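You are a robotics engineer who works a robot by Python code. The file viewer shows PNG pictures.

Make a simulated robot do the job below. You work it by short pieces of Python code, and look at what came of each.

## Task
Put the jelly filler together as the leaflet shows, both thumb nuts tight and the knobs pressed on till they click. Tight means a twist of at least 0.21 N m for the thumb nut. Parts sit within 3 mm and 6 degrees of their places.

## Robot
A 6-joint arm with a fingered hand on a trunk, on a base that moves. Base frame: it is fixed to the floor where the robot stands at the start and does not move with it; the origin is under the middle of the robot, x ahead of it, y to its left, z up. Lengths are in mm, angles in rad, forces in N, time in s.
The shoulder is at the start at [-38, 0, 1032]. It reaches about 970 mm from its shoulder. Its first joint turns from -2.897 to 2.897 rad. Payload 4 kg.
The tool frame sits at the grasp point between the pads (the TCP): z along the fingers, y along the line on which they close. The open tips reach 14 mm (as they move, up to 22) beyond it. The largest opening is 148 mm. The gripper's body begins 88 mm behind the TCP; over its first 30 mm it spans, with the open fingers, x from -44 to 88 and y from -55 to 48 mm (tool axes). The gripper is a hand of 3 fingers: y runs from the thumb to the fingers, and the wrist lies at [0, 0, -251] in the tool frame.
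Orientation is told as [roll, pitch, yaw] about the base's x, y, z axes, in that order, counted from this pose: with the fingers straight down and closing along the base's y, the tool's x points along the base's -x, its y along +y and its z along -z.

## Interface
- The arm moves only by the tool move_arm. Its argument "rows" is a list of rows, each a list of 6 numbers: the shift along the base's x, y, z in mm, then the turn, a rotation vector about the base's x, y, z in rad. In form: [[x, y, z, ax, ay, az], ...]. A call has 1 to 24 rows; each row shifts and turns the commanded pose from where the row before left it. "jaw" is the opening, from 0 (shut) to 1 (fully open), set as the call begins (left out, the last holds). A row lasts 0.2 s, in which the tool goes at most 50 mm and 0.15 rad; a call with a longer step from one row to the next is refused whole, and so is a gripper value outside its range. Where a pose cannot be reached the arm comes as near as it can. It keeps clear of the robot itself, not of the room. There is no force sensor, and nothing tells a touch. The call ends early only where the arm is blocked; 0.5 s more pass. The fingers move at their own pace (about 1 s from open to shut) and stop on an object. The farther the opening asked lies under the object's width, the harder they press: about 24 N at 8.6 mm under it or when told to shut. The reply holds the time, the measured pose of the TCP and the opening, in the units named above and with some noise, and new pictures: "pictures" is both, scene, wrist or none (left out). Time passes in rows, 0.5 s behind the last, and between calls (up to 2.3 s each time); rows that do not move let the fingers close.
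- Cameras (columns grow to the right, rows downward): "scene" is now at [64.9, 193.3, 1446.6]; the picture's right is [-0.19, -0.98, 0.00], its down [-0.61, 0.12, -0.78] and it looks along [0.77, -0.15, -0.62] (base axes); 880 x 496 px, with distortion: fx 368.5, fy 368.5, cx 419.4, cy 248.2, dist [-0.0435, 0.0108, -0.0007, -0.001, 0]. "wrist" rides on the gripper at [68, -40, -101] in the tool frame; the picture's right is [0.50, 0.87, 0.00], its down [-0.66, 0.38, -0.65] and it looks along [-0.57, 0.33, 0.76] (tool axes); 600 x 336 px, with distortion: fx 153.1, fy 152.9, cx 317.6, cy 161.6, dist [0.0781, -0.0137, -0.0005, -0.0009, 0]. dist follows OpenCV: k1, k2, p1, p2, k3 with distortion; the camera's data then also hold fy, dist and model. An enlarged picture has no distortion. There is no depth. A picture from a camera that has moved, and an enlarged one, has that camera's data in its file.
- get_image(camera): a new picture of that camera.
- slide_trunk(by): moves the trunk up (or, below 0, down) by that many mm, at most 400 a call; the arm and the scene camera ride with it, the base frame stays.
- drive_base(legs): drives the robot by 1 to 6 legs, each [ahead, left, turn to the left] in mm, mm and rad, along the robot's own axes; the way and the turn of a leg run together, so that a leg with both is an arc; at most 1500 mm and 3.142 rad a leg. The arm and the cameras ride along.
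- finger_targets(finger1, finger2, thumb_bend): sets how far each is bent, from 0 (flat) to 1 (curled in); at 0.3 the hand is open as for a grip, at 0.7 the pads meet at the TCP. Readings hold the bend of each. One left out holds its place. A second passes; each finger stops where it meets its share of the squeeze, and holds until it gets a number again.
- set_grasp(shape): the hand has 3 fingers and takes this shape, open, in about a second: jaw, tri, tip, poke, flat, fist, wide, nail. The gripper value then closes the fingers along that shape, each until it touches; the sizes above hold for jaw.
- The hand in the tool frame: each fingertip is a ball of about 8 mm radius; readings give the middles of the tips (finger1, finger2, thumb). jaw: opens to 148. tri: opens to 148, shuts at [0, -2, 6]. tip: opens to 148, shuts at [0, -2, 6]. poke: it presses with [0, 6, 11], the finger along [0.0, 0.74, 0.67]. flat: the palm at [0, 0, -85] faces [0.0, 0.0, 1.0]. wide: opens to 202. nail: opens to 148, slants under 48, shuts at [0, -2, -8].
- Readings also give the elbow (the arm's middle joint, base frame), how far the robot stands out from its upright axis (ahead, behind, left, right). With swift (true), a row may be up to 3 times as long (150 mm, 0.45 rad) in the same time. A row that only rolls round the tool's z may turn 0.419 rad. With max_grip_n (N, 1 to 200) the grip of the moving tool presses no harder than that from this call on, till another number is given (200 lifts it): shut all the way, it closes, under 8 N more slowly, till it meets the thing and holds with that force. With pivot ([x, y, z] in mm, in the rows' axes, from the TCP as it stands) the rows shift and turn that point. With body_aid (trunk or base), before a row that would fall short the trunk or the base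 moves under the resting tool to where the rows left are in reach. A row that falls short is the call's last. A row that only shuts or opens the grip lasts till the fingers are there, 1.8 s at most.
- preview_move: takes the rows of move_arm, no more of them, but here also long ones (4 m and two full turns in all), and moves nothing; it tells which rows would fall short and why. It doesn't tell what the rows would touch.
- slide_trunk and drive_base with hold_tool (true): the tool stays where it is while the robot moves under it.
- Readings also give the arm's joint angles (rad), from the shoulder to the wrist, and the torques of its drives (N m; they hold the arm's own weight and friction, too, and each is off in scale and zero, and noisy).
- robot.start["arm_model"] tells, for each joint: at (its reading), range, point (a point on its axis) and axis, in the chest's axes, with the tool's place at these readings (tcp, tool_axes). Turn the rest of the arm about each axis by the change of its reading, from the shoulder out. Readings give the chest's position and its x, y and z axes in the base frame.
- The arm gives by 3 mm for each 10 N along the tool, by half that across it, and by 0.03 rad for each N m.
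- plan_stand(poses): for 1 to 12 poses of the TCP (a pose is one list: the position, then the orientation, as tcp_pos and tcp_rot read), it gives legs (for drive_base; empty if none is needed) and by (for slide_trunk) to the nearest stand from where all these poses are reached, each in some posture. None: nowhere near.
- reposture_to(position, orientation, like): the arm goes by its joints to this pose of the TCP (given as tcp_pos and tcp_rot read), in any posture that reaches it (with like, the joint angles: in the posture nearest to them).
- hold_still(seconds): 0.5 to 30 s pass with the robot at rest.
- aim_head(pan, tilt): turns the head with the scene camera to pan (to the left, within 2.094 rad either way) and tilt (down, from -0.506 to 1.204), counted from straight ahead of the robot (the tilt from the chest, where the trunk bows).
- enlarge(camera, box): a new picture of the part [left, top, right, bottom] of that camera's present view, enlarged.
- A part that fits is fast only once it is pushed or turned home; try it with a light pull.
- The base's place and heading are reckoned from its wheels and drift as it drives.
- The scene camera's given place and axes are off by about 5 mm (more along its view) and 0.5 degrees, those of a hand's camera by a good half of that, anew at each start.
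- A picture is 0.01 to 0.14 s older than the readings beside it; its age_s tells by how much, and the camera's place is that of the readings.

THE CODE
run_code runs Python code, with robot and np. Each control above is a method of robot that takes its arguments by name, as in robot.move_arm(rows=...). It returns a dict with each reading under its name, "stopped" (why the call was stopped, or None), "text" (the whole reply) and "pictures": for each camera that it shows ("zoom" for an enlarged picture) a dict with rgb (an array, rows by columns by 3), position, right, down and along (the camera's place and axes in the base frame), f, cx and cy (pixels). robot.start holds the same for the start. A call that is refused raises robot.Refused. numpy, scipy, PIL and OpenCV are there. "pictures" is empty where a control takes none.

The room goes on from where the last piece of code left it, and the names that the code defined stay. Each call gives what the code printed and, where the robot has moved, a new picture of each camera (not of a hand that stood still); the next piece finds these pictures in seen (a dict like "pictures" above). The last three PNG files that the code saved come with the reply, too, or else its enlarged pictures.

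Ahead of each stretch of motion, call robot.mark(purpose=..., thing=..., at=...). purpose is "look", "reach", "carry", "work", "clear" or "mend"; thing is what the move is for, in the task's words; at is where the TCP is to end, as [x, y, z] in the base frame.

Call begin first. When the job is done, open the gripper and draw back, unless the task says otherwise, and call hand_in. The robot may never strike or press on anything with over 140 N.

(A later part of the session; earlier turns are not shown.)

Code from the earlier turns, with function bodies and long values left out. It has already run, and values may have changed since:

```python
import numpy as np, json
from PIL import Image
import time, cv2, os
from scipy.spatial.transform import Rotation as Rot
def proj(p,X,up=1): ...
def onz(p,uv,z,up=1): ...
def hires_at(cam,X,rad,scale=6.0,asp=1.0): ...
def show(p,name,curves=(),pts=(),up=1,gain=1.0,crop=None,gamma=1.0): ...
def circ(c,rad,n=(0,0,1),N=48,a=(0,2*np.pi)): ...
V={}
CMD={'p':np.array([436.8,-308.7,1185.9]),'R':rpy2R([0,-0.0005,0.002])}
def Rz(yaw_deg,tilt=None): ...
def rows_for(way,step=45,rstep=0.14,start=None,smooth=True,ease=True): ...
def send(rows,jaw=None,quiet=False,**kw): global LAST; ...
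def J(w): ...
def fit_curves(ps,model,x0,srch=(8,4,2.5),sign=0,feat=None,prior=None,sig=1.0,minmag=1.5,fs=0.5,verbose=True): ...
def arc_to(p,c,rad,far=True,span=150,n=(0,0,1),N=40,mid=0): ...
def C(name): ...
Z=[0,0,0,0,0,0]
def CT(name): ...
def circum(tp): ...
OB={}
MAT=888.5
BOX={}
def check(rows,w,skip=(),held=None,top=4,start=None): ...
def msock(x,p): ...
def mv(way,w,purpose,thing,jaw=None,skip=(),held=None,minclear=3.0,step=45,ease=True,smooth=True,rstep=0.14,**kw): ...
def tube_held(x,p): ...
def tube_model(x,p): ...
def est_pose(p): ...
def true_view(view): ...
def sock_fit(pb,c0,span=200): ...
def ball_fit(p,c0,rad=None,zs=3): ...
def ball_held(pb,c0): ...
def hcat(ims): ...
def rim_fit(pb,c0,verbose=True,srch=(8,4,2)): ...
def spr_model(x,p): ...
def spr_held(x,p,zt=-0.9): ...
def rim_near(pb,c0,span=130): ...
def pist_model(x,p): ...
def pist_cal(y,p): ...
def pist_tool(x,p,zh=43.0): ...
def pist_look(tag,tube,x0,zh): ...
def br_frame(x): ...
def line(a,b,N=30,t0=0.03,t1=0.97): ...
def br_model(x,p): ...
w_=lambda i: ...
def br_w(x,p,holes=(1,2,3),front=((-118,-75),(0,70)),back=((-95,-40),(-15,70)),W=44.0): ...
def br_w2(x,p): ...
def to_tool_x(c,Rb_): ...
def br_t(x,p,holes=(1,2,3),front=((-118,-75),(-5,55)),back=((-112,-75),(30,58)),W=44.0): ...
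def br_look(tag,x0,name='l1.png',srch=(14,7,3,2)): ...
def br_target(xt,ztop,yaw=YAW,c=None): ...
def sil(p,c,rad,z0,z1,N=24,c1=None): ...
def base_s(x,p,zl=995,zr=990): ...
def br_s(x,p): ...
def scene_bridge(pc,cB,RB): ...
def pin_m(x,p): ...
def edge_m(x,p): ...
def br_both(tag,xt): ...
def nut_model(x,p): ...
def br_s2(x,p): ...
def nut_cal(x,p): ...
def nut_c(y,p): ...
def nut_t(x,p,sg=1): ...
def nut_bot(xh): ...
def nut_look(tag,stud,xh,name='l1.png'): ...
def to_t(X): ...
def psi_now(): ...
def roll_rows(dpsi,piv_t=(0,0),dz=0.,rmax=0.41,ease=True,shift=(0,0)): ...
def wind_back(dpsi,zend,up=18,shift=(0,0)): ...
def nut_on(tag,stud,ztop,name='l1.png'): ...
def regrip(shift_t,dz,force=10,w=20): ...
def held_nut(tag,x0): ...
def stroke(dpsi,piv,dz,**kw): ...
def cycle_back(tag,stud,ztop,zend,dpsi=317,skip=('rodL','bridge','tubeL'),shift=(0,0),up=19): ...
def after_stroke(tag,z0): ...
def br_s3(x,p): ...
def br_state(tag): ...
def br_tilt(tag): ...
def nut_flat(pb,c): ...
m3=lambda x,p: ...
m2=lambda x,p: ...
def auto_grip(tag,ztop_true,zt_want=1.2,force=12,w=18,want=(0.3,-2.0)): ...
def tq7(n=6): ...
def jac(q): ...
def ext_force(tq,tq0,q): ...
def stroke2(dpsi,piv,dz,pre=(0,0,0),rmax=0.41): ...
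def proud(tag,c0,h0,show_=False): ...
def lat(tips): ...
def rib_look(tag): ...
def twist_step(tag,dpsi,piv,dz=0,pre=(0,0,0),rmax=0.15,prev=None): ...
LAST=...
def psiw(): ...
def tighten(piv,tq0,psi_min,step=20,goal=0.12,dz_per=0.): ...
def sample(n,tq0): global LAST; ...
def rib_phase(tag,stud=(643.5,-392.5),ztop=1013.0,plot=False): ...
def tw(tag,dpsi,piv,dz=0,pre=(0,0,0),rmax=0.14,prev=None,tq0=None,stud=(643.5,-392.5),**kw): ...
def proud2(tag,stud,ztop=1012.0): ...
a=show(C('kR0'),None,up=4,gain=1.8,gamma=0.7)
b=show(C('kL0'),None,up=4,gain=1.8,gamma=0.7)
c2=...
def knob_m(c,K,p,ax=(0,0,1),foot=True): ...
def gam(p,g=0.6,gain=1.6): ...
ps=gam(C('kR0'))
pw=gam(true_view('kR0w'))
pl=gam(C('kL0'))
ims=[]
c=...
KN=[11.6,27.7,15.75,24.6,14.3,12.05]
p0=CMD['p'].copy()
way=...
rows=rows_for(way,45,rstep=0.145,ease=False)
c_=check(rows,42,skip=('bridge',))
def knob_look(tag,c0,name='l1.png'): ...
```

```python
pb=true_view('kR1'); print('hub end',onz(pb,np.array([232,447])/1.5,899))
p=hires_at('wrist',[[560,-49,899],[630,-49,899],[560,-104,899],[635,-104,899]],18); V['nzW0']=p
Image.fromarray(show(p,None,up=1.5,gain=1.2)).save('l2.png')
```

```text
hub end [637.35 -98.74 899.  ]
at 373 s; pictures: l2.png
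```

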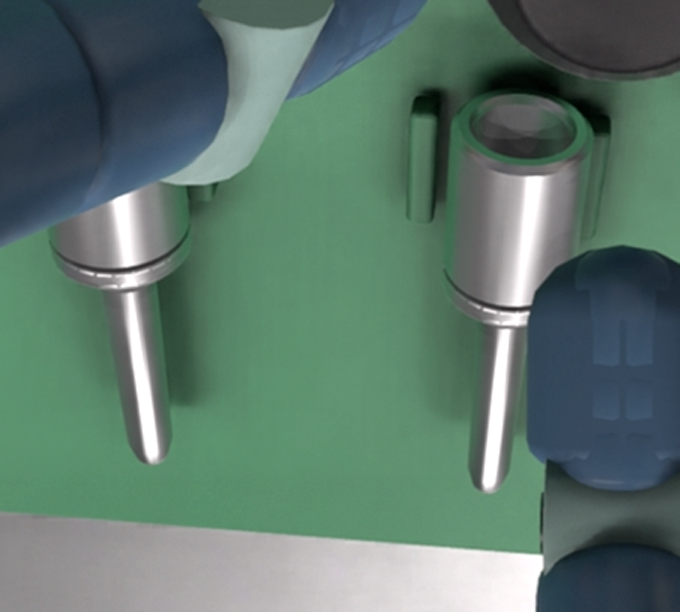

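```python
BOX['nozB']=(np.array([600.6,-101.2,898.5]),Rot.from_euler('z',4,degrees=True).as_matrix(),np.array([37.5,10,10]))
BOX['nozA']=(np.array([597.5,-46.5,898.5]),Rot.from_euler('z',4,degrees=True).as_matrix(),np.array([37.5,10,10]))
print(BOX['gbar'],BOX['gbar2'],BOX['plate'],BOX['bridge'],BOX['spigL'])
way=[([674.4,-104,932],Rz(-175),12),([674.4,-104,916],Rz(-165),9)]
r=mv(way,42,'reach','knob',skip=('knobR',),ease=False,smooth=False,rstep=0.145)
x,T=knob_look('kR2',[673.5,-105.2])
```

```text
(array([711. ,  42.7, 894. ]), array([[ 1.  , -0.05,  0.  ],
       [ 0.05,  1.  ,  0.  ],
       [ 0.  ,  0.  ,  1.  ]]), array([30. ,  5. ,  5.5])) (array([719., -78., 894.]), array([[ 1.  , -0.05,  0.  ],
       [ 0.05,  1.  ,  0.  ],
       [ 0.  ,  0.  ,  1.  ]]), array([30. ,  5. ,  5.5])) (array([ 682.95, -287.17,  898.4 ]), array([[ 0.99, -0.14,  0.  ],
       [ 0.14,  0.99,  0.  ],
       [ 0.  ,  0.  ,  1.  ]]), array([100. , 122.5,  13. ])) (array([ 628. , -294.1,  996.5]), array([[-0.14, -0.99,  0.  ],
       [ 0.99, -0.14,  0.  ],
       [ 0.  , -0.  ,  1.  ]]), array([120.,  22.,   4.])) (array([ 562.75, -235.67,  898.9 ]), array([[ 0.99, -0.14,  0.  ],
       [ 0.14,  0.99,  0.  ],
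       [ 0.  ,  0.  ,  1.  ]]), array([12.,  5.,  5.]))
clear: [(12.5, 'nozB', 'f2', 4), (13.2, 'mat', 'f1', 4), (15.8, 'gbar2', 'th', 4), (16.7, 'table', 'f1', 4)]
t 374.3 tcp [673.9, -104.1, 916.1] rot [-0.003, -0.004, -2.871] err [-0.5 -0.1  0.1] [1.8 4.6 8.8] w 41.7 stop None
   tips [[24.9, 13.6, 4.9], [-24.9, 14.8, 5.9], [-0.1, -29.0, 5.9]] q [0.204, 0.67, 0.0, 1.691, 0.03, 0.7, 1.075] tq [0.12, -18.67, 0.72, -6.06, -0.04, 0.03, 0.08] chest [120.5, 1.3, 1162.8]
  fit [ 674.01 -104.34  891.41] n 109 / 160 med 0.32 inl 0.97
knob foot [ 674.01 -104.34  891.41] T [ 673.59 -104.14  916.05] in tool [ 0.43  0.38 24.64]
at 374 s; pictures: scene, wrist, l1.png
```

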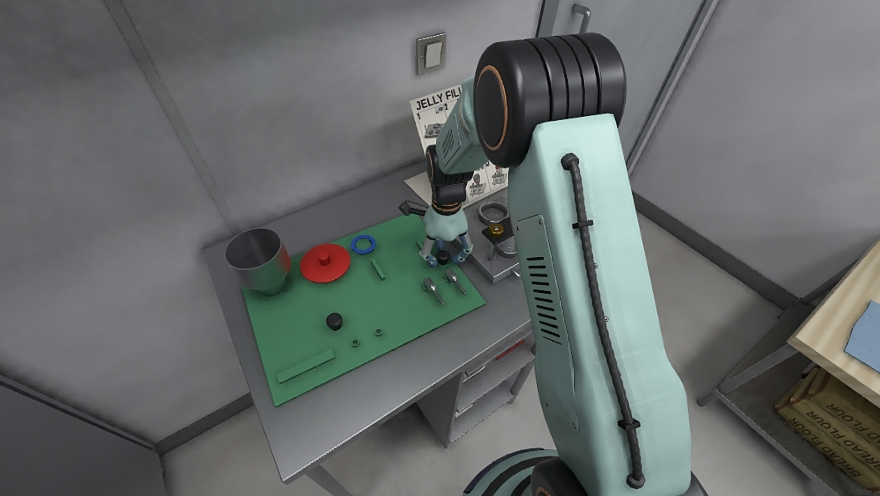

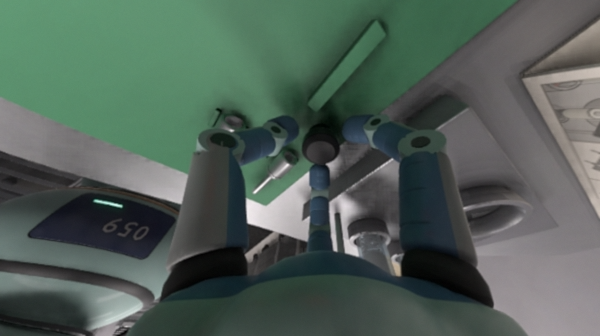

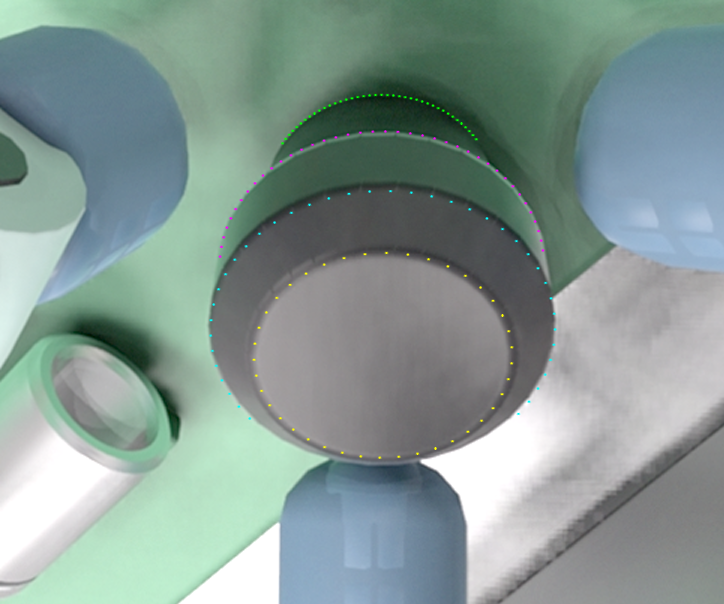

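```python
robot.mark(purpose='reach',thing='knob',at=list(map(float,CMD['p'])))
r=send([Z],jaw=J(18),pictures='none',max_grip_n=10); print(circum(r['fingertips']))
def held_knob(tag,z0=25.,name='l1.png'):
    T=np.array(LAST['tcp_pos']); p=hires_at('wrist',[T-[0,0,10]],30,asp=1.2); V[tag]=p; pt=gam(CT(tag))
    def m(x,p):
        a=np.array([x[3],x[4],-1.]); a/=np.linalg.norm(a); c=np.array(x[:3])
        return [(circ(c+a*KN[1],KN[0],a,40),{'k':0.6}),(arc_to(p,c+a*KN[3],KN[2],False,70,a),{'closed':False,'k':0.6}),(arc_to(p,c+a*KN[4],KN[2],False,60,a),{'closed':False,'k':0.6}),(arc_to(p,c,KN[5],False,70,a),{'closed':False})]
    x=fit_curves(pt,m,[0,0,z0,0,0],srch=(14,8,4,2),prior=lambda x:[x[3]*60,x[4]*60,(x[2]-z0)*0.5])
    im=show(pt,None,[k[0] for k in m(x,pt)],up=1.3)
    if name: Image.fromarray(im).save(name)
    return x,im
x,_=held_knob('kR3')
```

```text
t 375.2 tcp [674.1, -104.2, 916.2] rot [-0.003, -0.002, -2.873] err [-0.3 -0.2  0.2] [2.4 2.7 6.8] w 25.0 stop None
   tips [[19.6, 10.7, 5.8], [-19.2, 11.2, 6.4], [0.3, -19.4, 6.2]] q [0.204, 0.67, 0.0, 1.691, 0.03, 0.7, 1.077] tq [0.37, -18.22, 0.62, -5.79, 0.0, 0.0, 0.09] chest [120.5, 1.3, 1162.8]
(array([0.08, 1.98]), np.float64(21.37690108751302))
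  fit [ 2.98  0.55 20.91 -0.02 -0.03] n 77 / 160 med 0.42 inl 0.84
at 375 s; pictures: scene, wrist, l1.png
```

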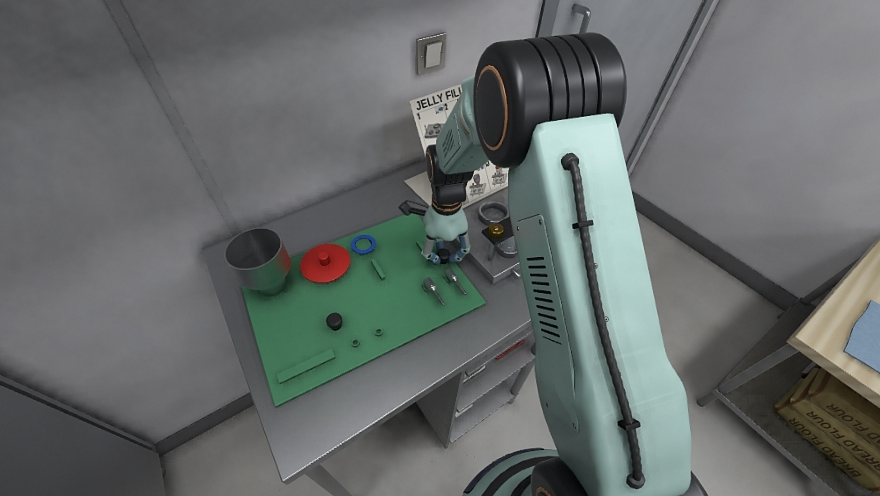

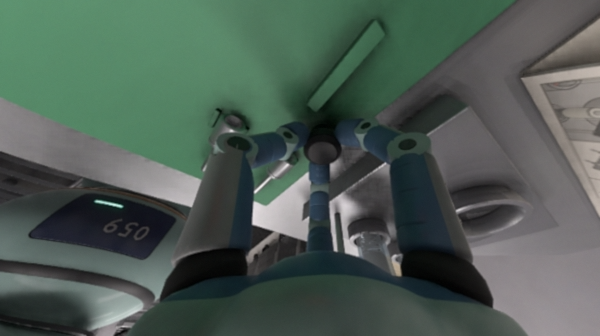

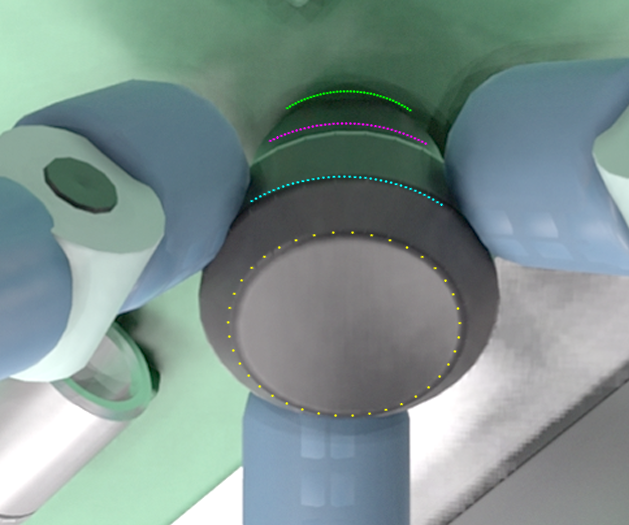

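```python
OB.pop('knobR',None)
psi=-188
off=Rz(psi)@np.array([0.1,1.9,0]); print(off)
tg=np.array([635.6,-338.3,0])-off+[-0.7,1.5,0]
way=[([674.4,-104,940],None,24),([676,-110,1020],Rz(-170),45),([668,-165,1082],Rz(-176),48),([640,-305,1094],Rz(-186),48),(np.r_[tg[:2],1083],Rz(psi),25)]
r=mv(way,26,'carry','knob',held=(16,28),skip=())
def rod_look(tag,rod,z0=25.5):
    T=np.array(LAST['tcp_pos'])
    p=hires_at('wrist',[T-[0,0,5],np.r_[rod,1001]],24,asp=1.2); V[tag]=p
    p=hires_at('scene',[T,np.r_[rod,1005]],28); V[tag+'s']=p
    a=show(gam(true_view(tag),0.7,1.3),None,up=1.5); b=show(gam(C(tag+'s'),0.7,1.3),None,up=2.5)
    Image.fromarray(hcat([a,b])).save('l1.png')
rod_look('kR4',[635.6,-338.3])
```

```text
[-0.17 -1.9   0.  ]
clear: [(14.5, 'nozB', 'f2', 0), (16.5, 'gbar2', 'th', 0), (17.2, 'mat', 'f1', 0), (18.6, 'bridge', 'f2', 1)]
t 377.6 tcp [635.6, -335.9, 1084.1] rot [-0.002, -0.005, 3.008] err [ 0.53 -1.    1.1 ] [2.7 4.7 6. ] w 25.5 stop None
   tips [[19.6, 10.7, 5.8], [-19.2, 11.2, 6.4], [0.3, -19.4, 6.2]] q [0.627, 0.588, 0.0, 1.311, 0.054, 1.18, 1.059] tq [0.26, -19.06, 0.44, -7.36, -0.07, -0.08, 0.11] chest [120.6, 1.2, 1162.8]
at 378 s; pictures: scene, wrist, l1.png
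```

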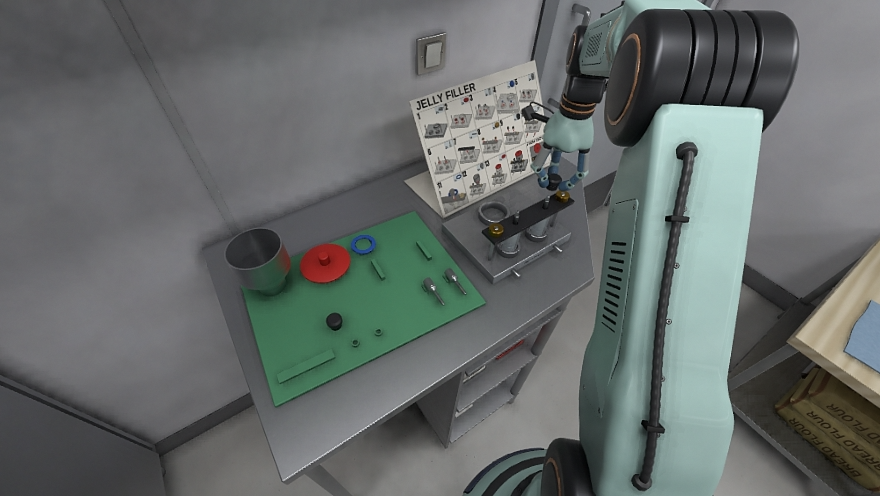

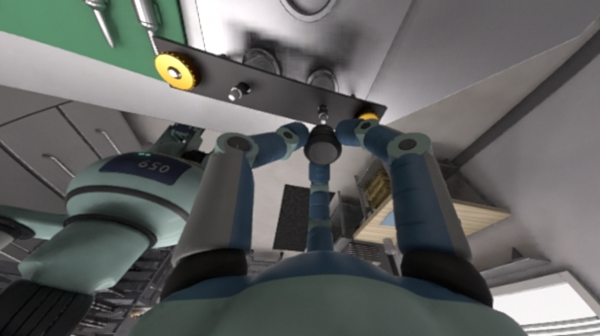

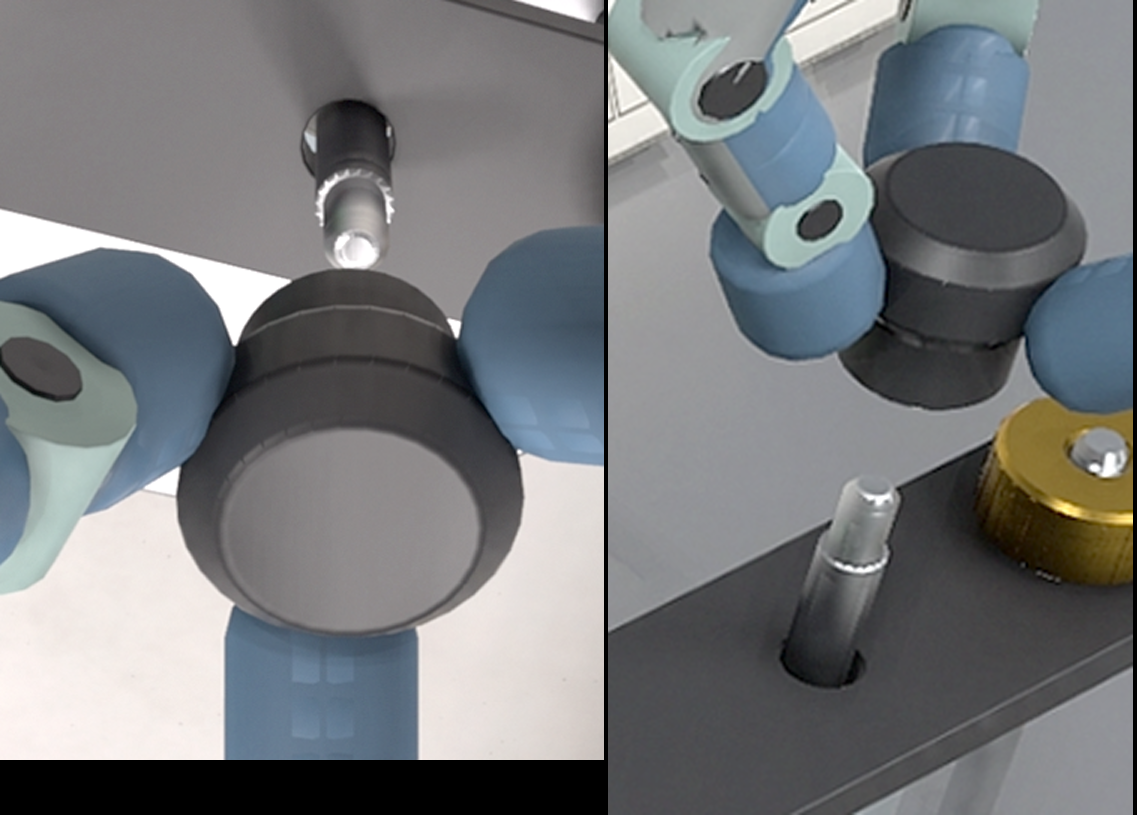

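```python
def planes_xy(ps,uvs):
    A=[];b=[]
    for p,uv in zip(ps,uvs):
        X=onz(p,np.array(uv,float),1000.); d=(X-p['position'])[:2]; d/=np.linalg.norm(d); n=np.array([-d[1],d[0]]); A.append(n); b.append(n@p['position'][:2])
    xy=np.linalg.solve(A,b)
    zs=[]
    for p,uv in zip(ps,uvs):
        X=onz(p,np.array(uv,float),1000.); d=X-p['position']; t=(xy-p['position'][:2])@d[:2]/(d[:2]@d[:2]); zs.append(p['position'][2]+t*d[2])
    return xy,np.array(zs)
pw=gam(true_view('kR4'),0.7,1.3); ps=gam(C('kR4s'),0.7,1.3)
print('pin',planes_xy([pw,ps],[np.array([353,246])/1.5,np.array([266,490])/2.5]))
print('shoulder',planes_xy([pw,ps],[np.array([355,205])/1.5,np.array([247,547])/2.5]))
print('knob top',planes_xy([pw,ps],[np.array([351,531])/1.5,np.array([369,196])/2.5]))
def km(x,p):
    a=np.array([x[3],x[4],1.]); a/=np.linalg.norm(a); c=np.array(x[:3]); w=p['cam']=='wrist'
    return [(circ(c+a*KN[1],x[5],a,40),{'k':0.6}),(arc_to(p,c+a*KN[3],x[6],False,80,a,mid=0 if w else 10),{'closed':False,'k':0.6}),(arc_to(p,c,x[7],False,110,a),{'closed':False})]+[(arc_to(p,c+a*KN[3],x[6],True,40,a,mid=m_,N=16),{'closed':False}) for m_ in ((-65,65) if w else (-60,))]
ims=[]
for p in (pw,ps):
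    c0=np.r_[planes_xy([pw,ps],[np.array([351,531])/1.5,np.array([369,196])/2.5])[0],1058]
    top=onz(p,np.array([351,531])/1.5 if p is pw else np.array([369,196])/2.5,1085.7)
    x=fit_curves(p,km,np.r_[top[:2],1058,0,0,11.6,15.75,12.05],srch=(8,4,2),prior=lambda x:[(x[2]-1058)*3,x[3]*20,x[4]*20,(x[7]-12.05*x[6]/15.75)*20])
    print(np.degrees(x[3:5]))
    ims.append(show(p,None,[k[0] for k in km(x,p)],up=1.3 if p is pw else 2.2))
Image.fromarray(hcat(ims)).save('l1.png'); print(pw['T'])
```

```text
pin (array([ 635.5 , -339.49]), array([1028.75, 1034.05]))
shoulder (array([ 635.75, -339.92]), array([1017.46, 1022.76]))
knob top (array([ 634.42, -338.49]), array([1084.41, 1088.16]))
  fit [ 636.58 -337.53 1060.68    0.02    0.01   11.45   15.4    11.77] n 131 / 152 med 0.2 inl 0.91
[0.94 0.83]
  fit [ 636.76 -340.83 1058.02   -0.      0.01   12.39   15.73   12.03] n 130 / 136 med 0.23 inl 0.95
[-0.21  0.39]
[ 635.27 -335.74 1083.46]
at 378 s; pictures: l1.png
```

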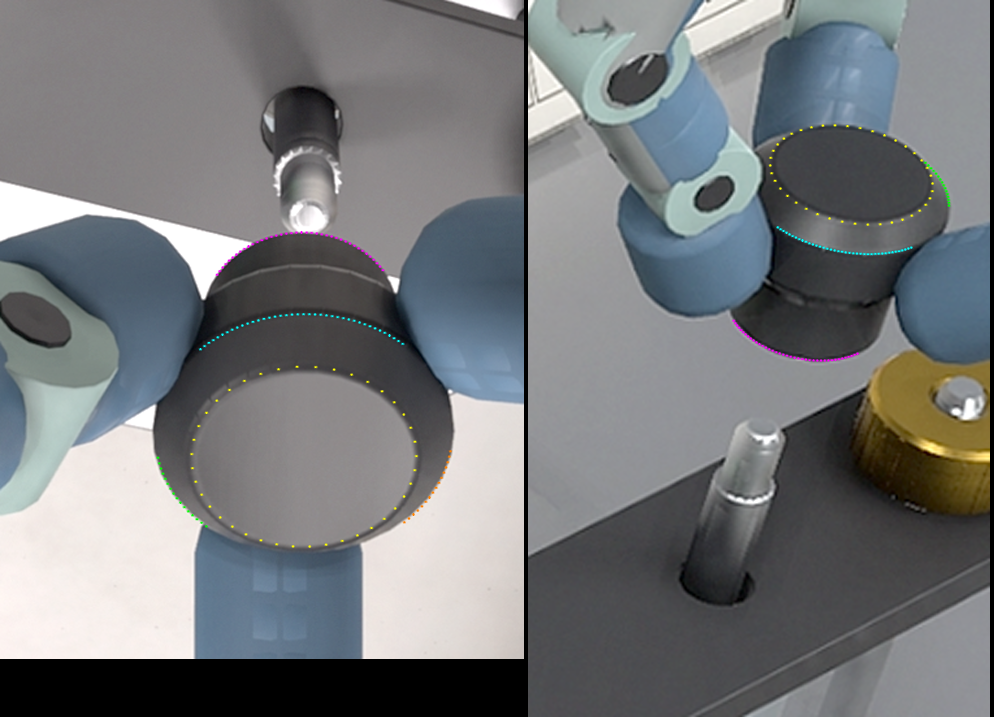

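```python
tg=CMD['p']+[1.3,-0.6,-23.5]
rows=rows_for([(tg+[0,0,9],None,15),(tg,None,9)],ease=False,smooth=False)
robot.mark(purpose='carry',thing='knob',at=list(map(float,tg)))
r=send(rows,pictures='none'); TQK=np.array(r['joint torques'])
rod_look('kR5',[635.6,-338.3])
pw=true_view('kR5'); print(pw['T'])
```

```text
t 378.4 tcp [636.6, -336.0, 1059.1] rot [-0.001, -0.005, 3.009] err [ 0.23 -0.5  -0.4 ] [1.7 4.8 7. ] w 25.5 stop None
   tips [[19.6, 10.7, 5.8], [-19.2, 11.2, 6.4], [0.3, -19.4, 6.2]] q [0.623, 0.613, 0.0, 1.34, 0.054, 1.124, 1.061] tq [0.58, -19.45, 0.38, -7.13, -0.04, -0.08, 0.12] chest [120.4, 1.3, 1162.8]
[ 636.6  -335.63 1059.1 ]
at 378 s; pictures: scene, wrist, l1.png
```

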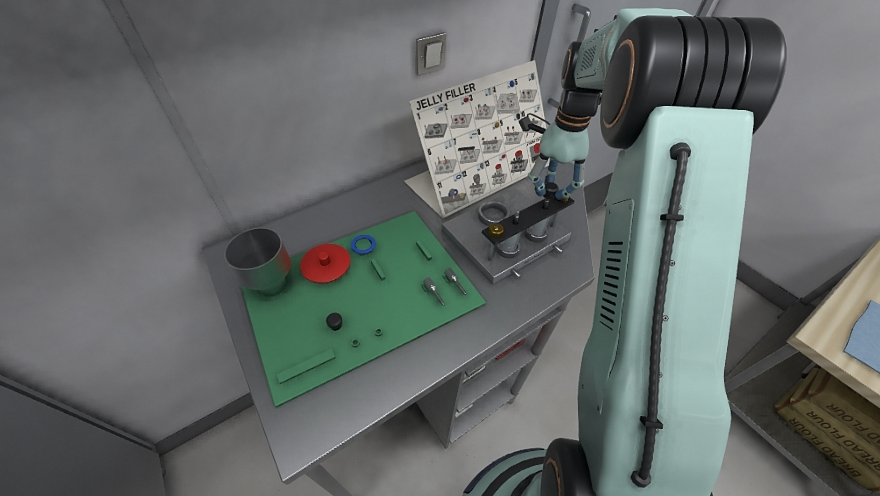

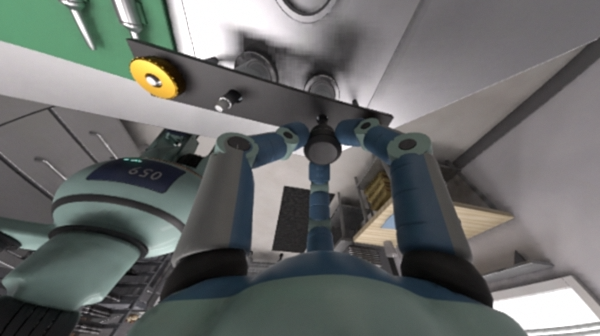

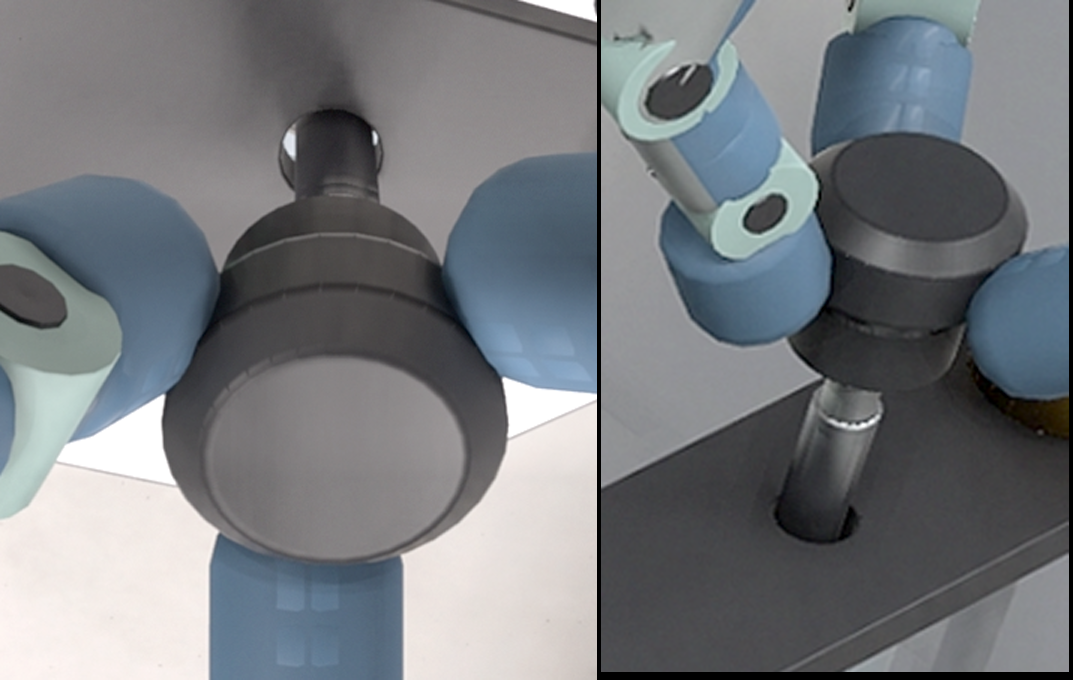

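```python
def press(tag,dz,rod,tq0,n=2,dxy=(0,0),**kw):
    rows=[[dxy[0]/n,dxy[1]/n,dz/n,0,0,0]]*n
    robot.mark(purpose='work',thing='knob',at=list(map(float,CMD['p']+[dxy[0],dxy[1],dz])))
    r=send(rows,pictures='none',**kw); f=ext_force(r['joint torques'],tq0,r['joint angles']); print('force',f.round(1),'cmd z',CMD['p'][2].round(1),circum(r['fingertips']))
    T=np.array(LAST['tcp_pos'])
    p=hires_at('wrist',[T-[0,0,0],np.r_[rod,1001]],24,asp=1.2); V[tag]=p
    p=hires_at('scene',[T,np.r_[rod,915]],30); V[tag+'s']=p
    a=show(gam(true_view(tag),0.7,1.3),None,up=1.3); b=show(gam(C(tag+'s'),0.7,1.3),None,up=2)
    Image.fromarray(hcat([a,b])).save('l1.png'); return f
press('kR6',-14,[635.6,-338.3],TQK,n=3,dxy=(0.2,-0.4))
```

```text
t 379.4 tcp [636.9, -337.6, 1046.8] rot [-0.001, -0.005, 3.009] err [ 0.33 -1.7   1.3 ] [1.7 4.8 7. ] w 25.3 stop None
   tips [[19.6, 10.7, 5.8], [-19.2, 11.2, 6.4], [0.3, -19.4, 6.2]] q [0.621, 0.628, 0.0, 1.349, 0.054, 1.1, 1.061] tq [0.01, -17.3, 0.53, -6.13, 0.01, -0.18, 0.13] chest [120.3, 1.4, 1162.8]
force [-0.5  0.   3.7  0. ] cmd z 1045.5 (array([0.08, 1.98]), np.float64(21.37690108751302))
at 379 s; pictures: scene, wrist, l1.png
```

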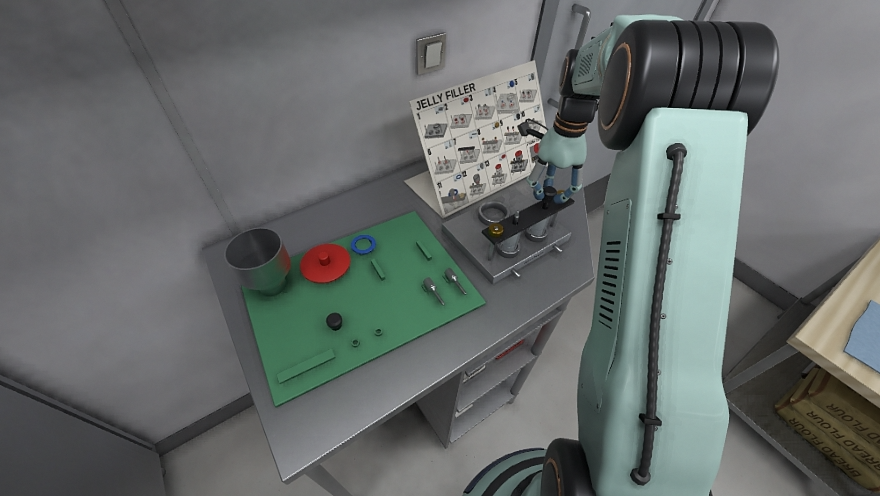

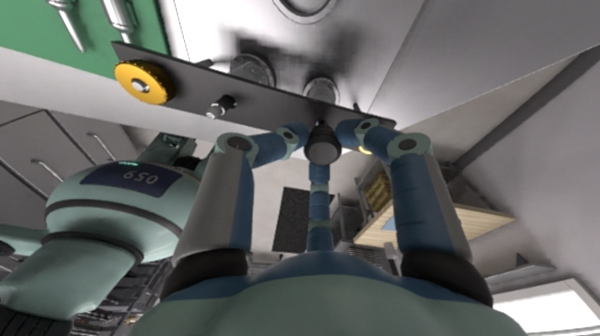

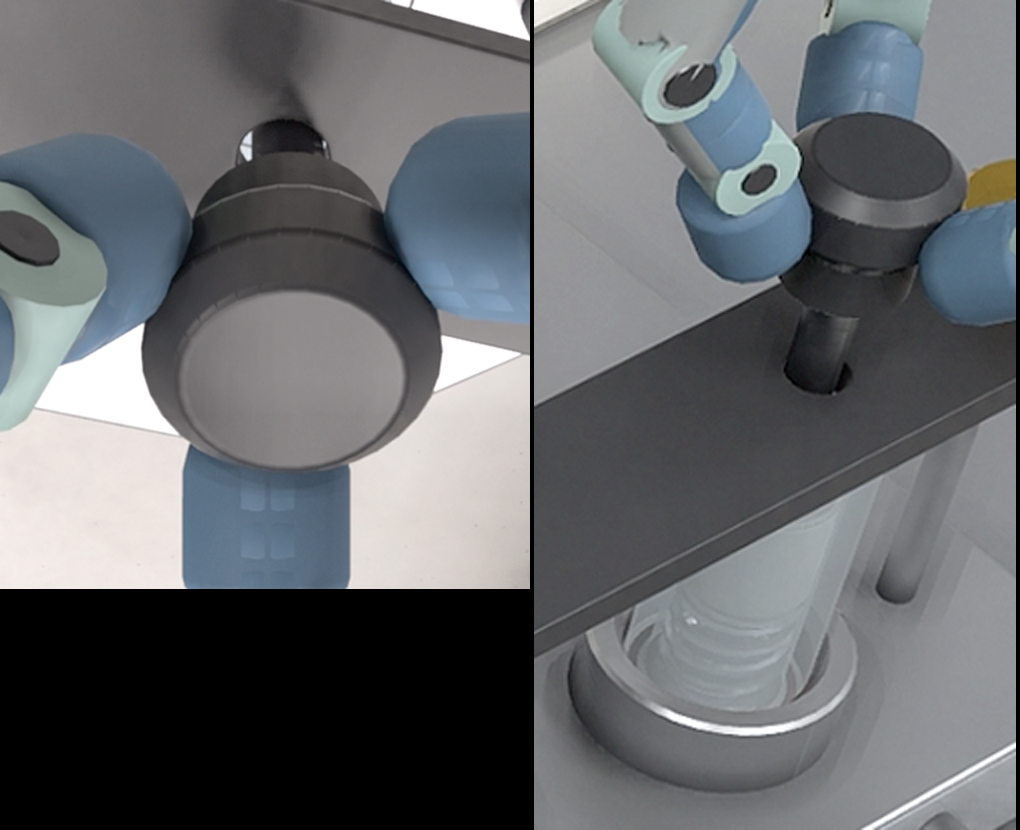

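```python
press('kR7',-5,[635.6,-338.3],TQK,n=2)
```

```text
t 379.9 tcp [636.4, -336.5, 1046.7] rot [0.001, -0.002, 3.008] err [-0.17 -0.6   6.2 ] [-0.7  2.1  6. ] w 25.7 stop None
   tips [[19.6, 10.7, 5.8], [-19.2, 11.2, 6.4], [0.3, -19.4, 6.2]] q [0.621, 0.63, 0.0, 1.353, 0.054, 1.093, 1.061] tq [0.21, -12.78, 0.38, -3.66, -0.01, -0.11, 0.1] chest [120.0, 2.5, 1163.6]
force [-0.2 -0.  11.1 -0. ] cmd z 1040.5 (array([0.08, 1.98]), np.float64(21.37690108751302))
at 380 s; pictures: scene, wrist, l1.png
```

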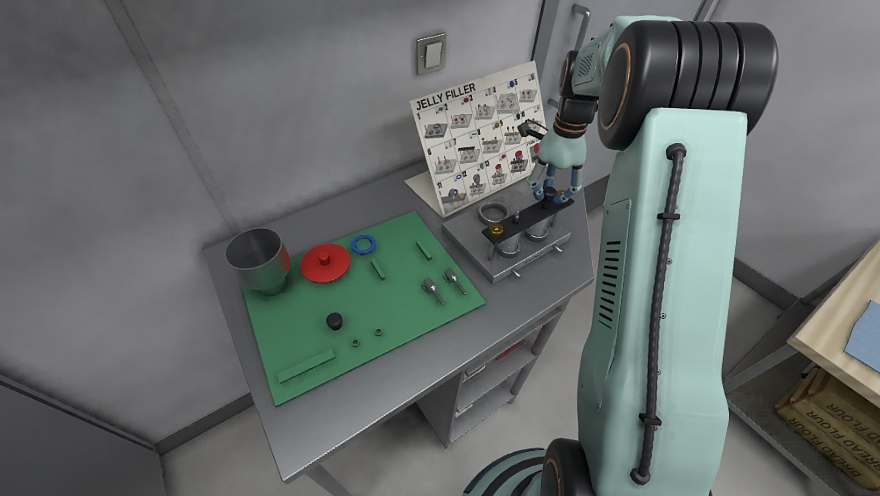

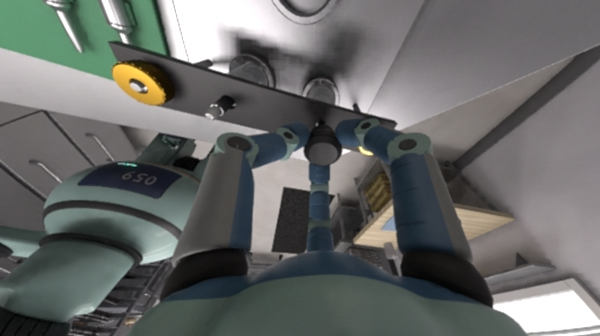

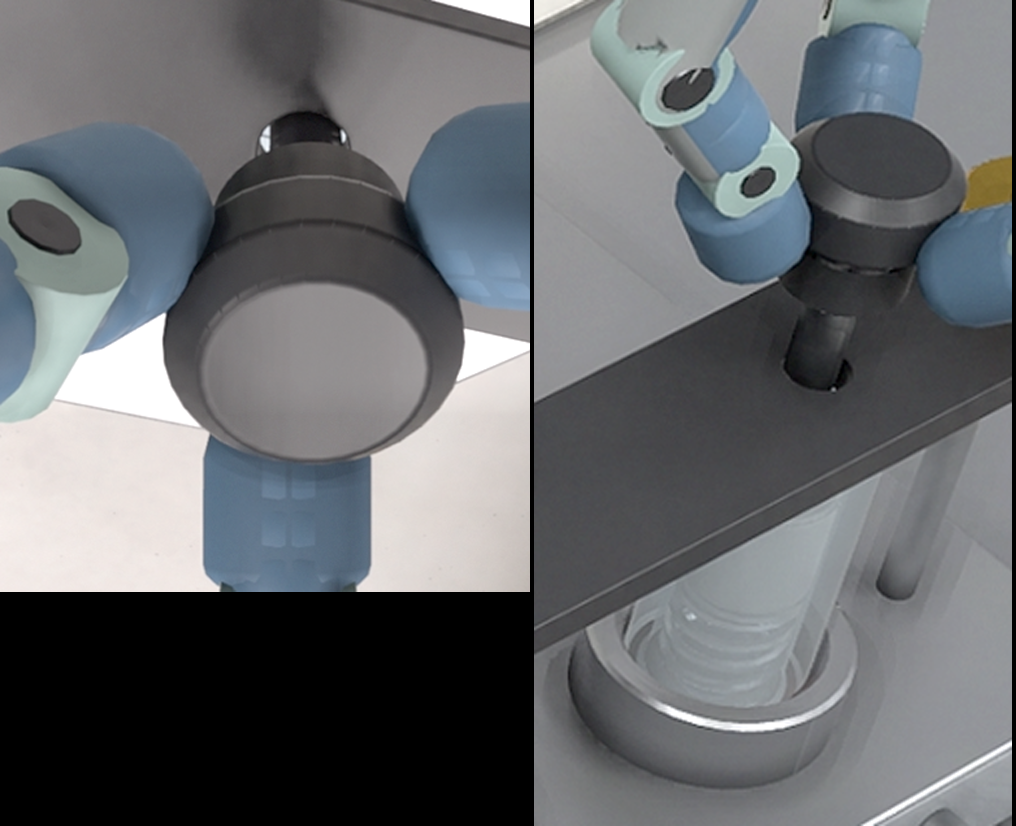

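```python
press('kR8',-6.5,[635.6,-338.3],TQK,n=2)
```

```text
t 380.6 tcp [636.3, -336.7, 1044.4] rot [0.005, 0.002, 3.009] err [-0.27 -0.8  10.4 ] [-5.2 -1.3  7. ] w 26.5 stop None
   tips [[19.2, 10.7, 5.3], [-19.2, 11.2, 6.4], [0.2, -18.7, 4.4]] q [0.623, 0.63, 0.0, 1.358, 0.054, 1.084, 1.059] tq [0.77, -7.73, 0.55, -0.88, -0.1, 0.04, 0.04] chest [119.6, 3.0, 1163.7]
force [ 0.5  0.  19.2 -0.1] cmd z 1034.0 (array([-0.11,  2.34]), np.float64(21.0434639019257))
at 381 s; pictures: scene, wrist, l1.png
```

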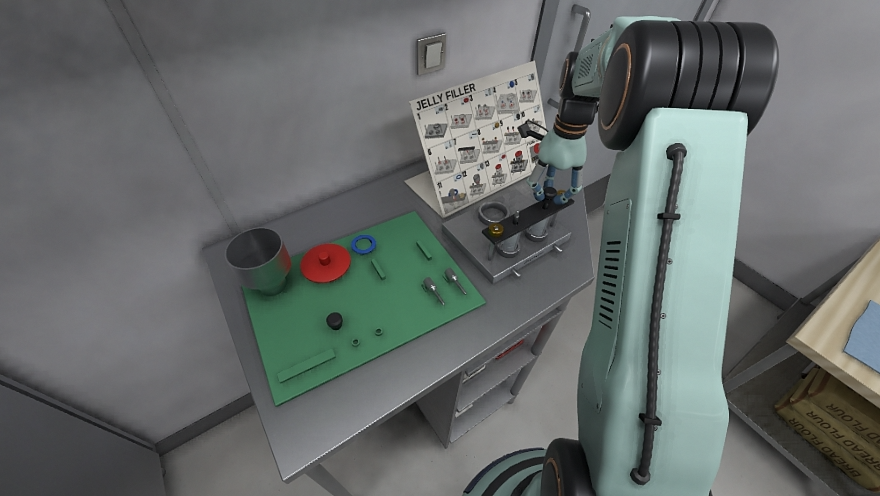

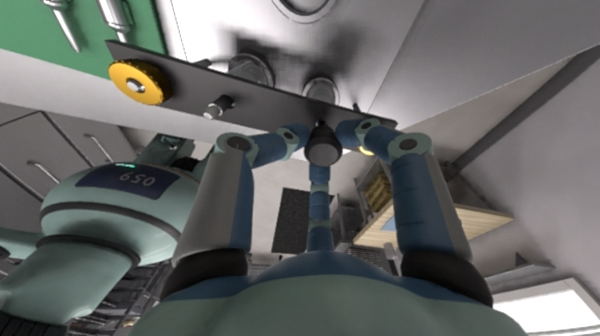

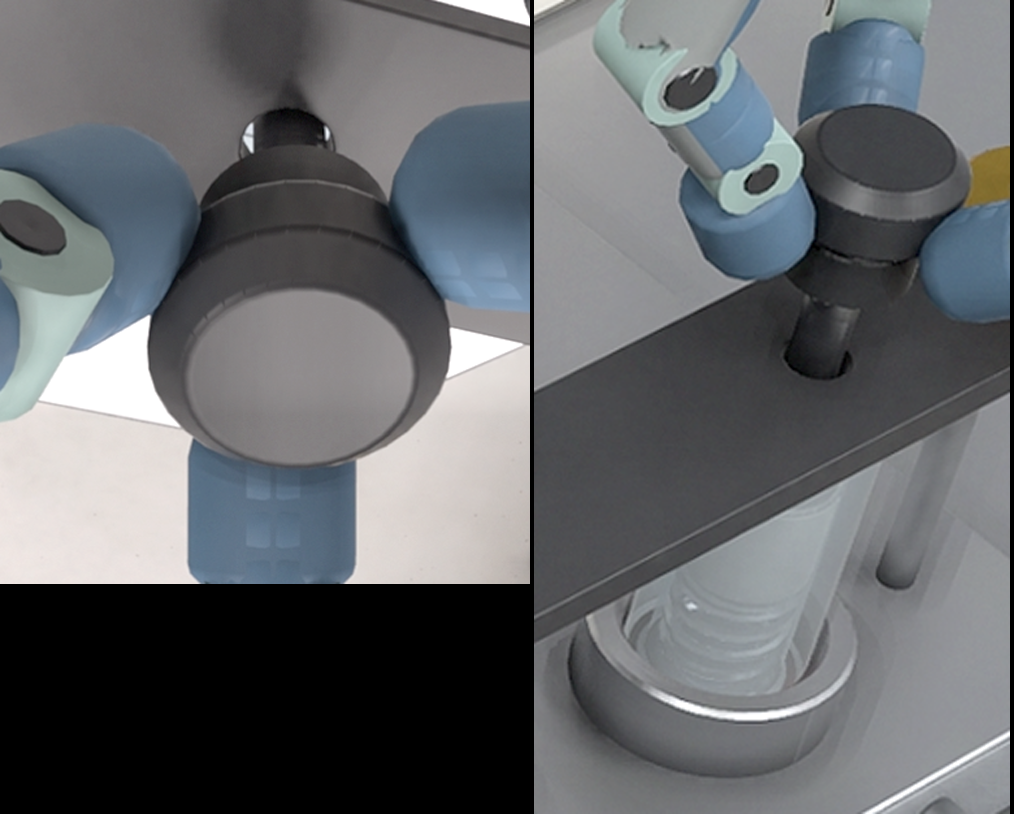

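```python
press('kR9',-5,[635.6,-338.3],TQK,n=2); im1=np.array(Image.open('l1.png'))
press('kR10',24,[635.6,-338.3],TQK,n=3); im2=np.array(Image.open('l1.png'))
Image.fromarray(im1).save('l2.png')
```

```text
t 381.5 tcp [636.7, -337.2, 1033.1] rot [0.003, -0.006, 3.009] err [ 0.13 -1.3   4.1 ] [-2.2  6.4  7. ] w 25.0 stop None
   tips [[16.3, 9.0, 4.1], [-15.9, 8.4, 3.6], [-0.9, -15.4, 4.5]] q [0.62, 0.642, 0.0, 1.367, 0.054, 1.066, 1.061] tq [-0.01, -16.75, 0.33, -4.87, 0.16, 0.19, 0.06] chest [121.1, 2.1, 1163.9]
force [ 0.4 -1.5  5.  -0.1] cmd z 1029.0 (array([0.32, 2.  ]), np.float64(17.44192653328818))
t 382.7 tcp [638.1, -337.7, 1054.7] rot [0.001, -0.006, 3.009] err [ 1.53 -1.8   1.7 ] [-0.2  6.1  7. ] w 23.6 stop None
   tips [[15.8, 8.4, 3.6], [-15.9, 8.4, 3.6], [-0.9, -15.4, 4.5]] q [0.623, 0.62, 0.0, 1.342, 0.052, 1.114, 1.061] tq [0.39, -19.67, 0.54, -7.52, 0.12, 0.14, 0.03] chest [121.6, 1.7, 1164.3]
force [ 0.2 -1.1 -1.3 -0.1] cmd z 1053.0 (array([-0.05,  1.76]), np.float64(17.18364081992698))
at 383 s; pictures: scene, wrist, l1.png, l2.png
```

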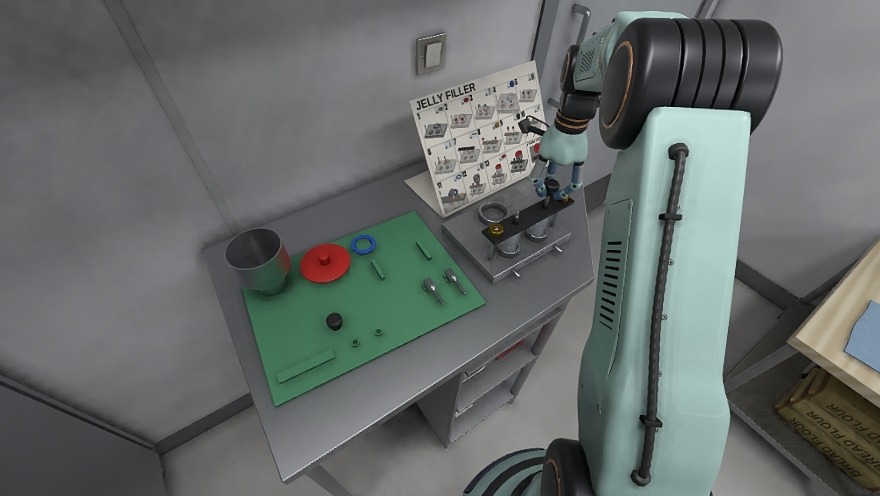

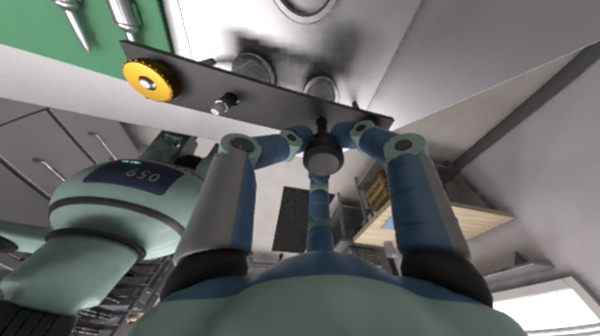

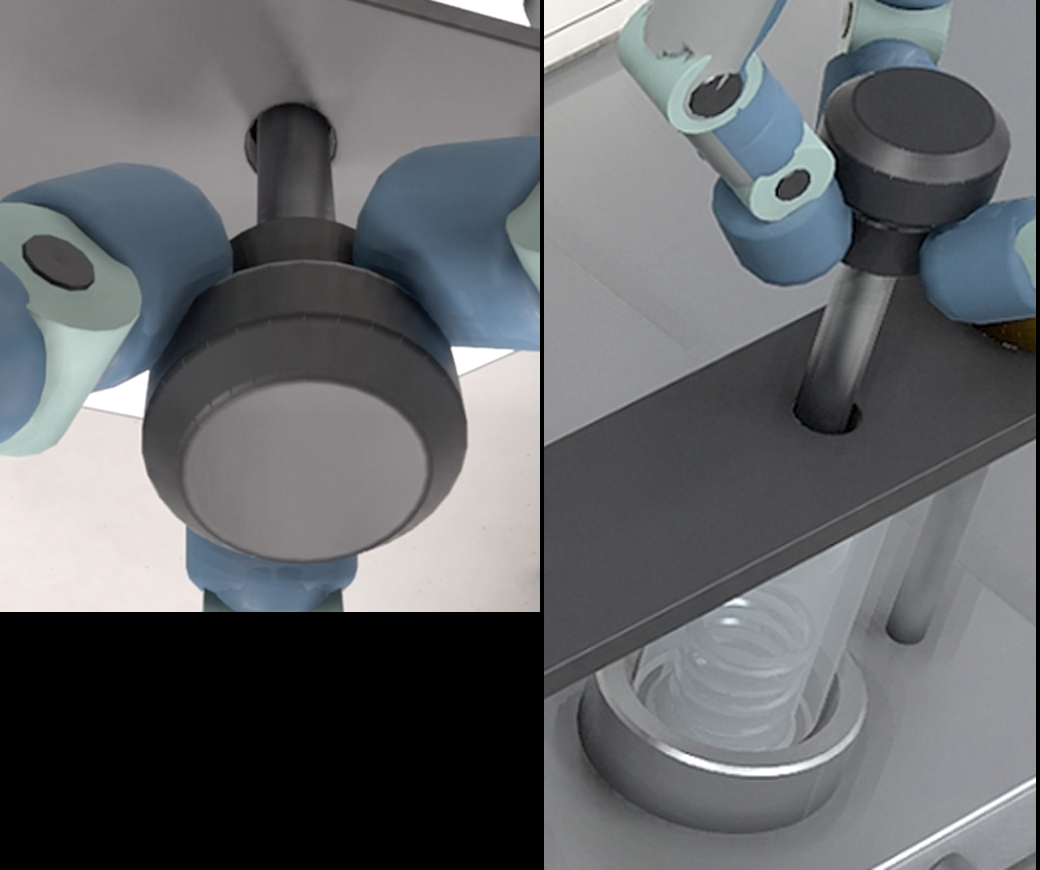

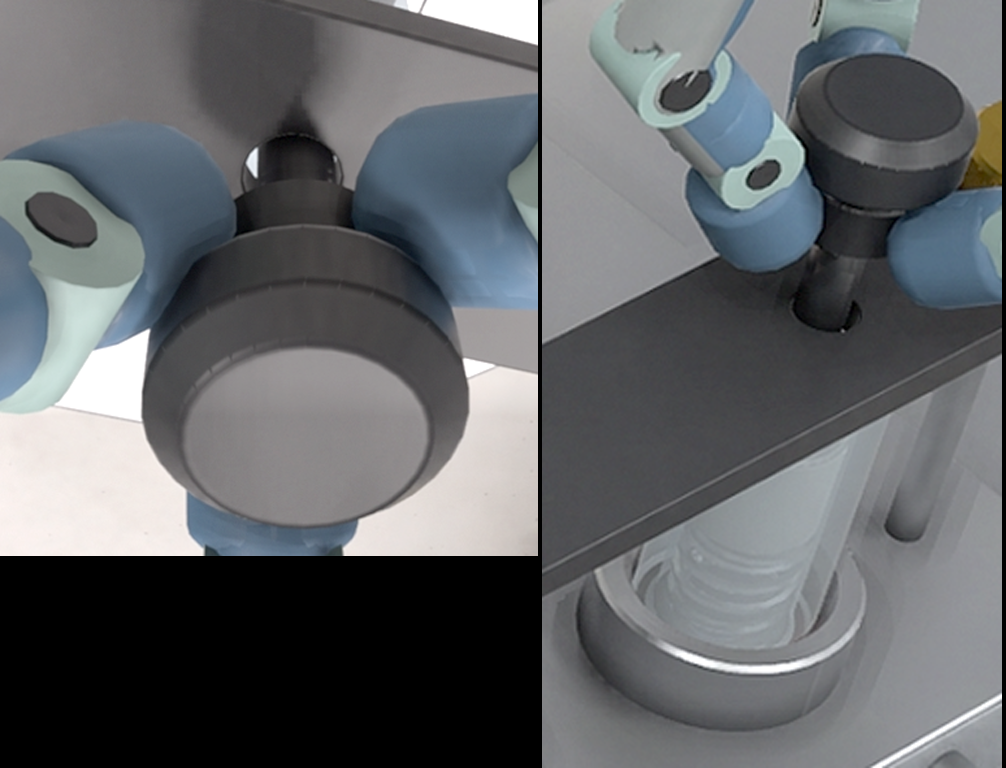

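```python
def knob_height(tag,rod,z0=1049.):
    ps=gam(C(tag),0.7,1.3)
    # bridge hole as reference
    m=lambda x,p:[(arc_to(p,[x[0],x[1],1001],6.3,False,200),{'closed':False})]
    best=None
    h=fit_curves(ps,m,rod,srch=(6,4,2),verbose=False)
    def km(x,p):
        c=np.array(x[:3]); a=np.array([0,0,1.])
        return [(circ(c,12.3,a,48),{'k':0.6}),(arc_to(p,c-a*3.1,15.73,False,70,a,mid=5),{'closed':False,'k':0.6}),(arc_to(p,c-a*3.1,15.73,True,50,a,mid=-55,N=16),{'closed':False})]
    d=(h-ps['position'][:2]); d/=np.linalg.norm(d); n=np.array([-d[1],d[0]])
    y=fit_curves(ps,lambda y,p:km(np.r_[h+n*y[0],y[1]],p),[0,z0],srch=(8,4,2),verbose=False)
    print(tag,'hole',h.round(2),'lateral',y[0].round(2),'top z',y[1].round(2))
    uv=proj(ps,[np.r_[h,1030]])[0].astype(int)*2
    return show(ps,None,[m(h,ps)[0][0]]+[k[0] for k in km(np.r_[h+n*y[0],y[1]],ps)],up=2,crop=(max(uv[0]-150,0),max(uv[1]-200,0),uv[0]+170,uv[1]+170))
ims=[knob_height(k,[635.6,-338.8],z) for k,z in (('kR6s',1049),('kR7s',1049),('kR8s',1049),('kR9s',1048.5),('kR10s',1069))]
Image.fromarray(hcat(ims)).save('l1.png')
```

```text
kR6s hole [ 635.28 -340.22] lateral -1.48 top z 1049.77
kR7s hole [ 635.22 -340.21] lateral 1.58 top z 1051.33
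kR8s hole [ 635.16 -340.24] lateral 0.6 top z 1051.08
kR9s hole [ 635.25 -340.34] lateral 1.03 top z 1051.46
kR10s hole [ 635.12 -339.98] lateral 1.32 top z 1071.58
at 383 s; pictures: l1.png
```

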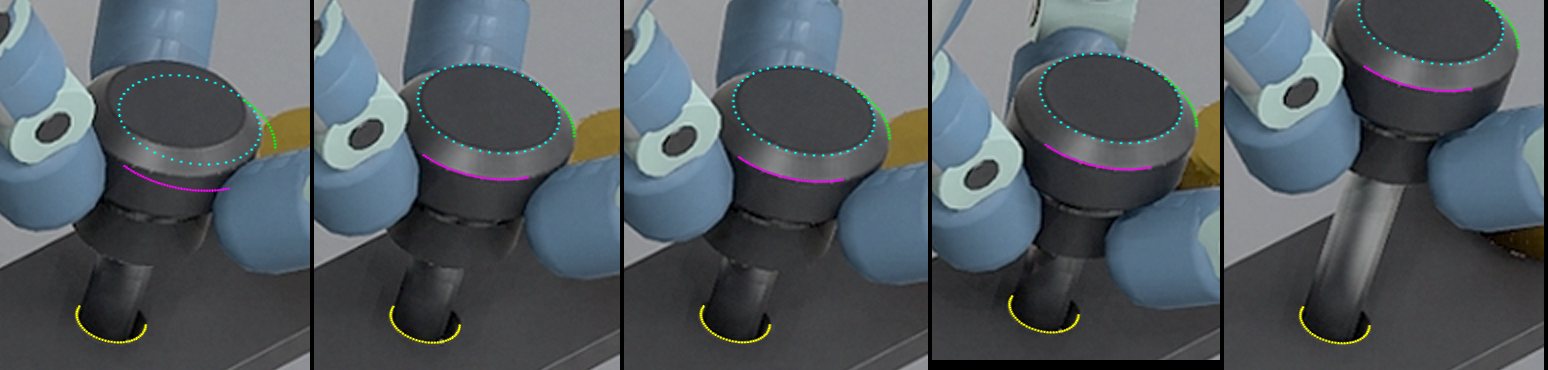

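```python
f=press('kR11',7,[635.6,-338.3],TQK,n=2)
```

```text
t 383.5 tcp [637.9, -335.5, 1061.0] rot [0.001, -0.005, 3.009] err [1.33 0.4  1.  ] [-0.3  5.1  7. ] w 23.2 stop None
   tips [[15.8, 8.4, 3.6], [-15.8, 7.4, 4.3], [-0.9, -15.4, 4.5]] q [0.621, 0.611, 0.0, 1.339, 0.052, 1.126, 1.063] tq [0.86, -18.5, 0.58, -7.66, 0.0, 0.07, 0.06] chest [120.4, 2.0, 1162.0]
force [ 0.2 -0.4 -0.3 -0.1] cmd z 1060.0 (array([0.2 , 1.59]), np.float64(17.022910498426658))
at 384 s; pictures: scene, wrist, l1.png
```

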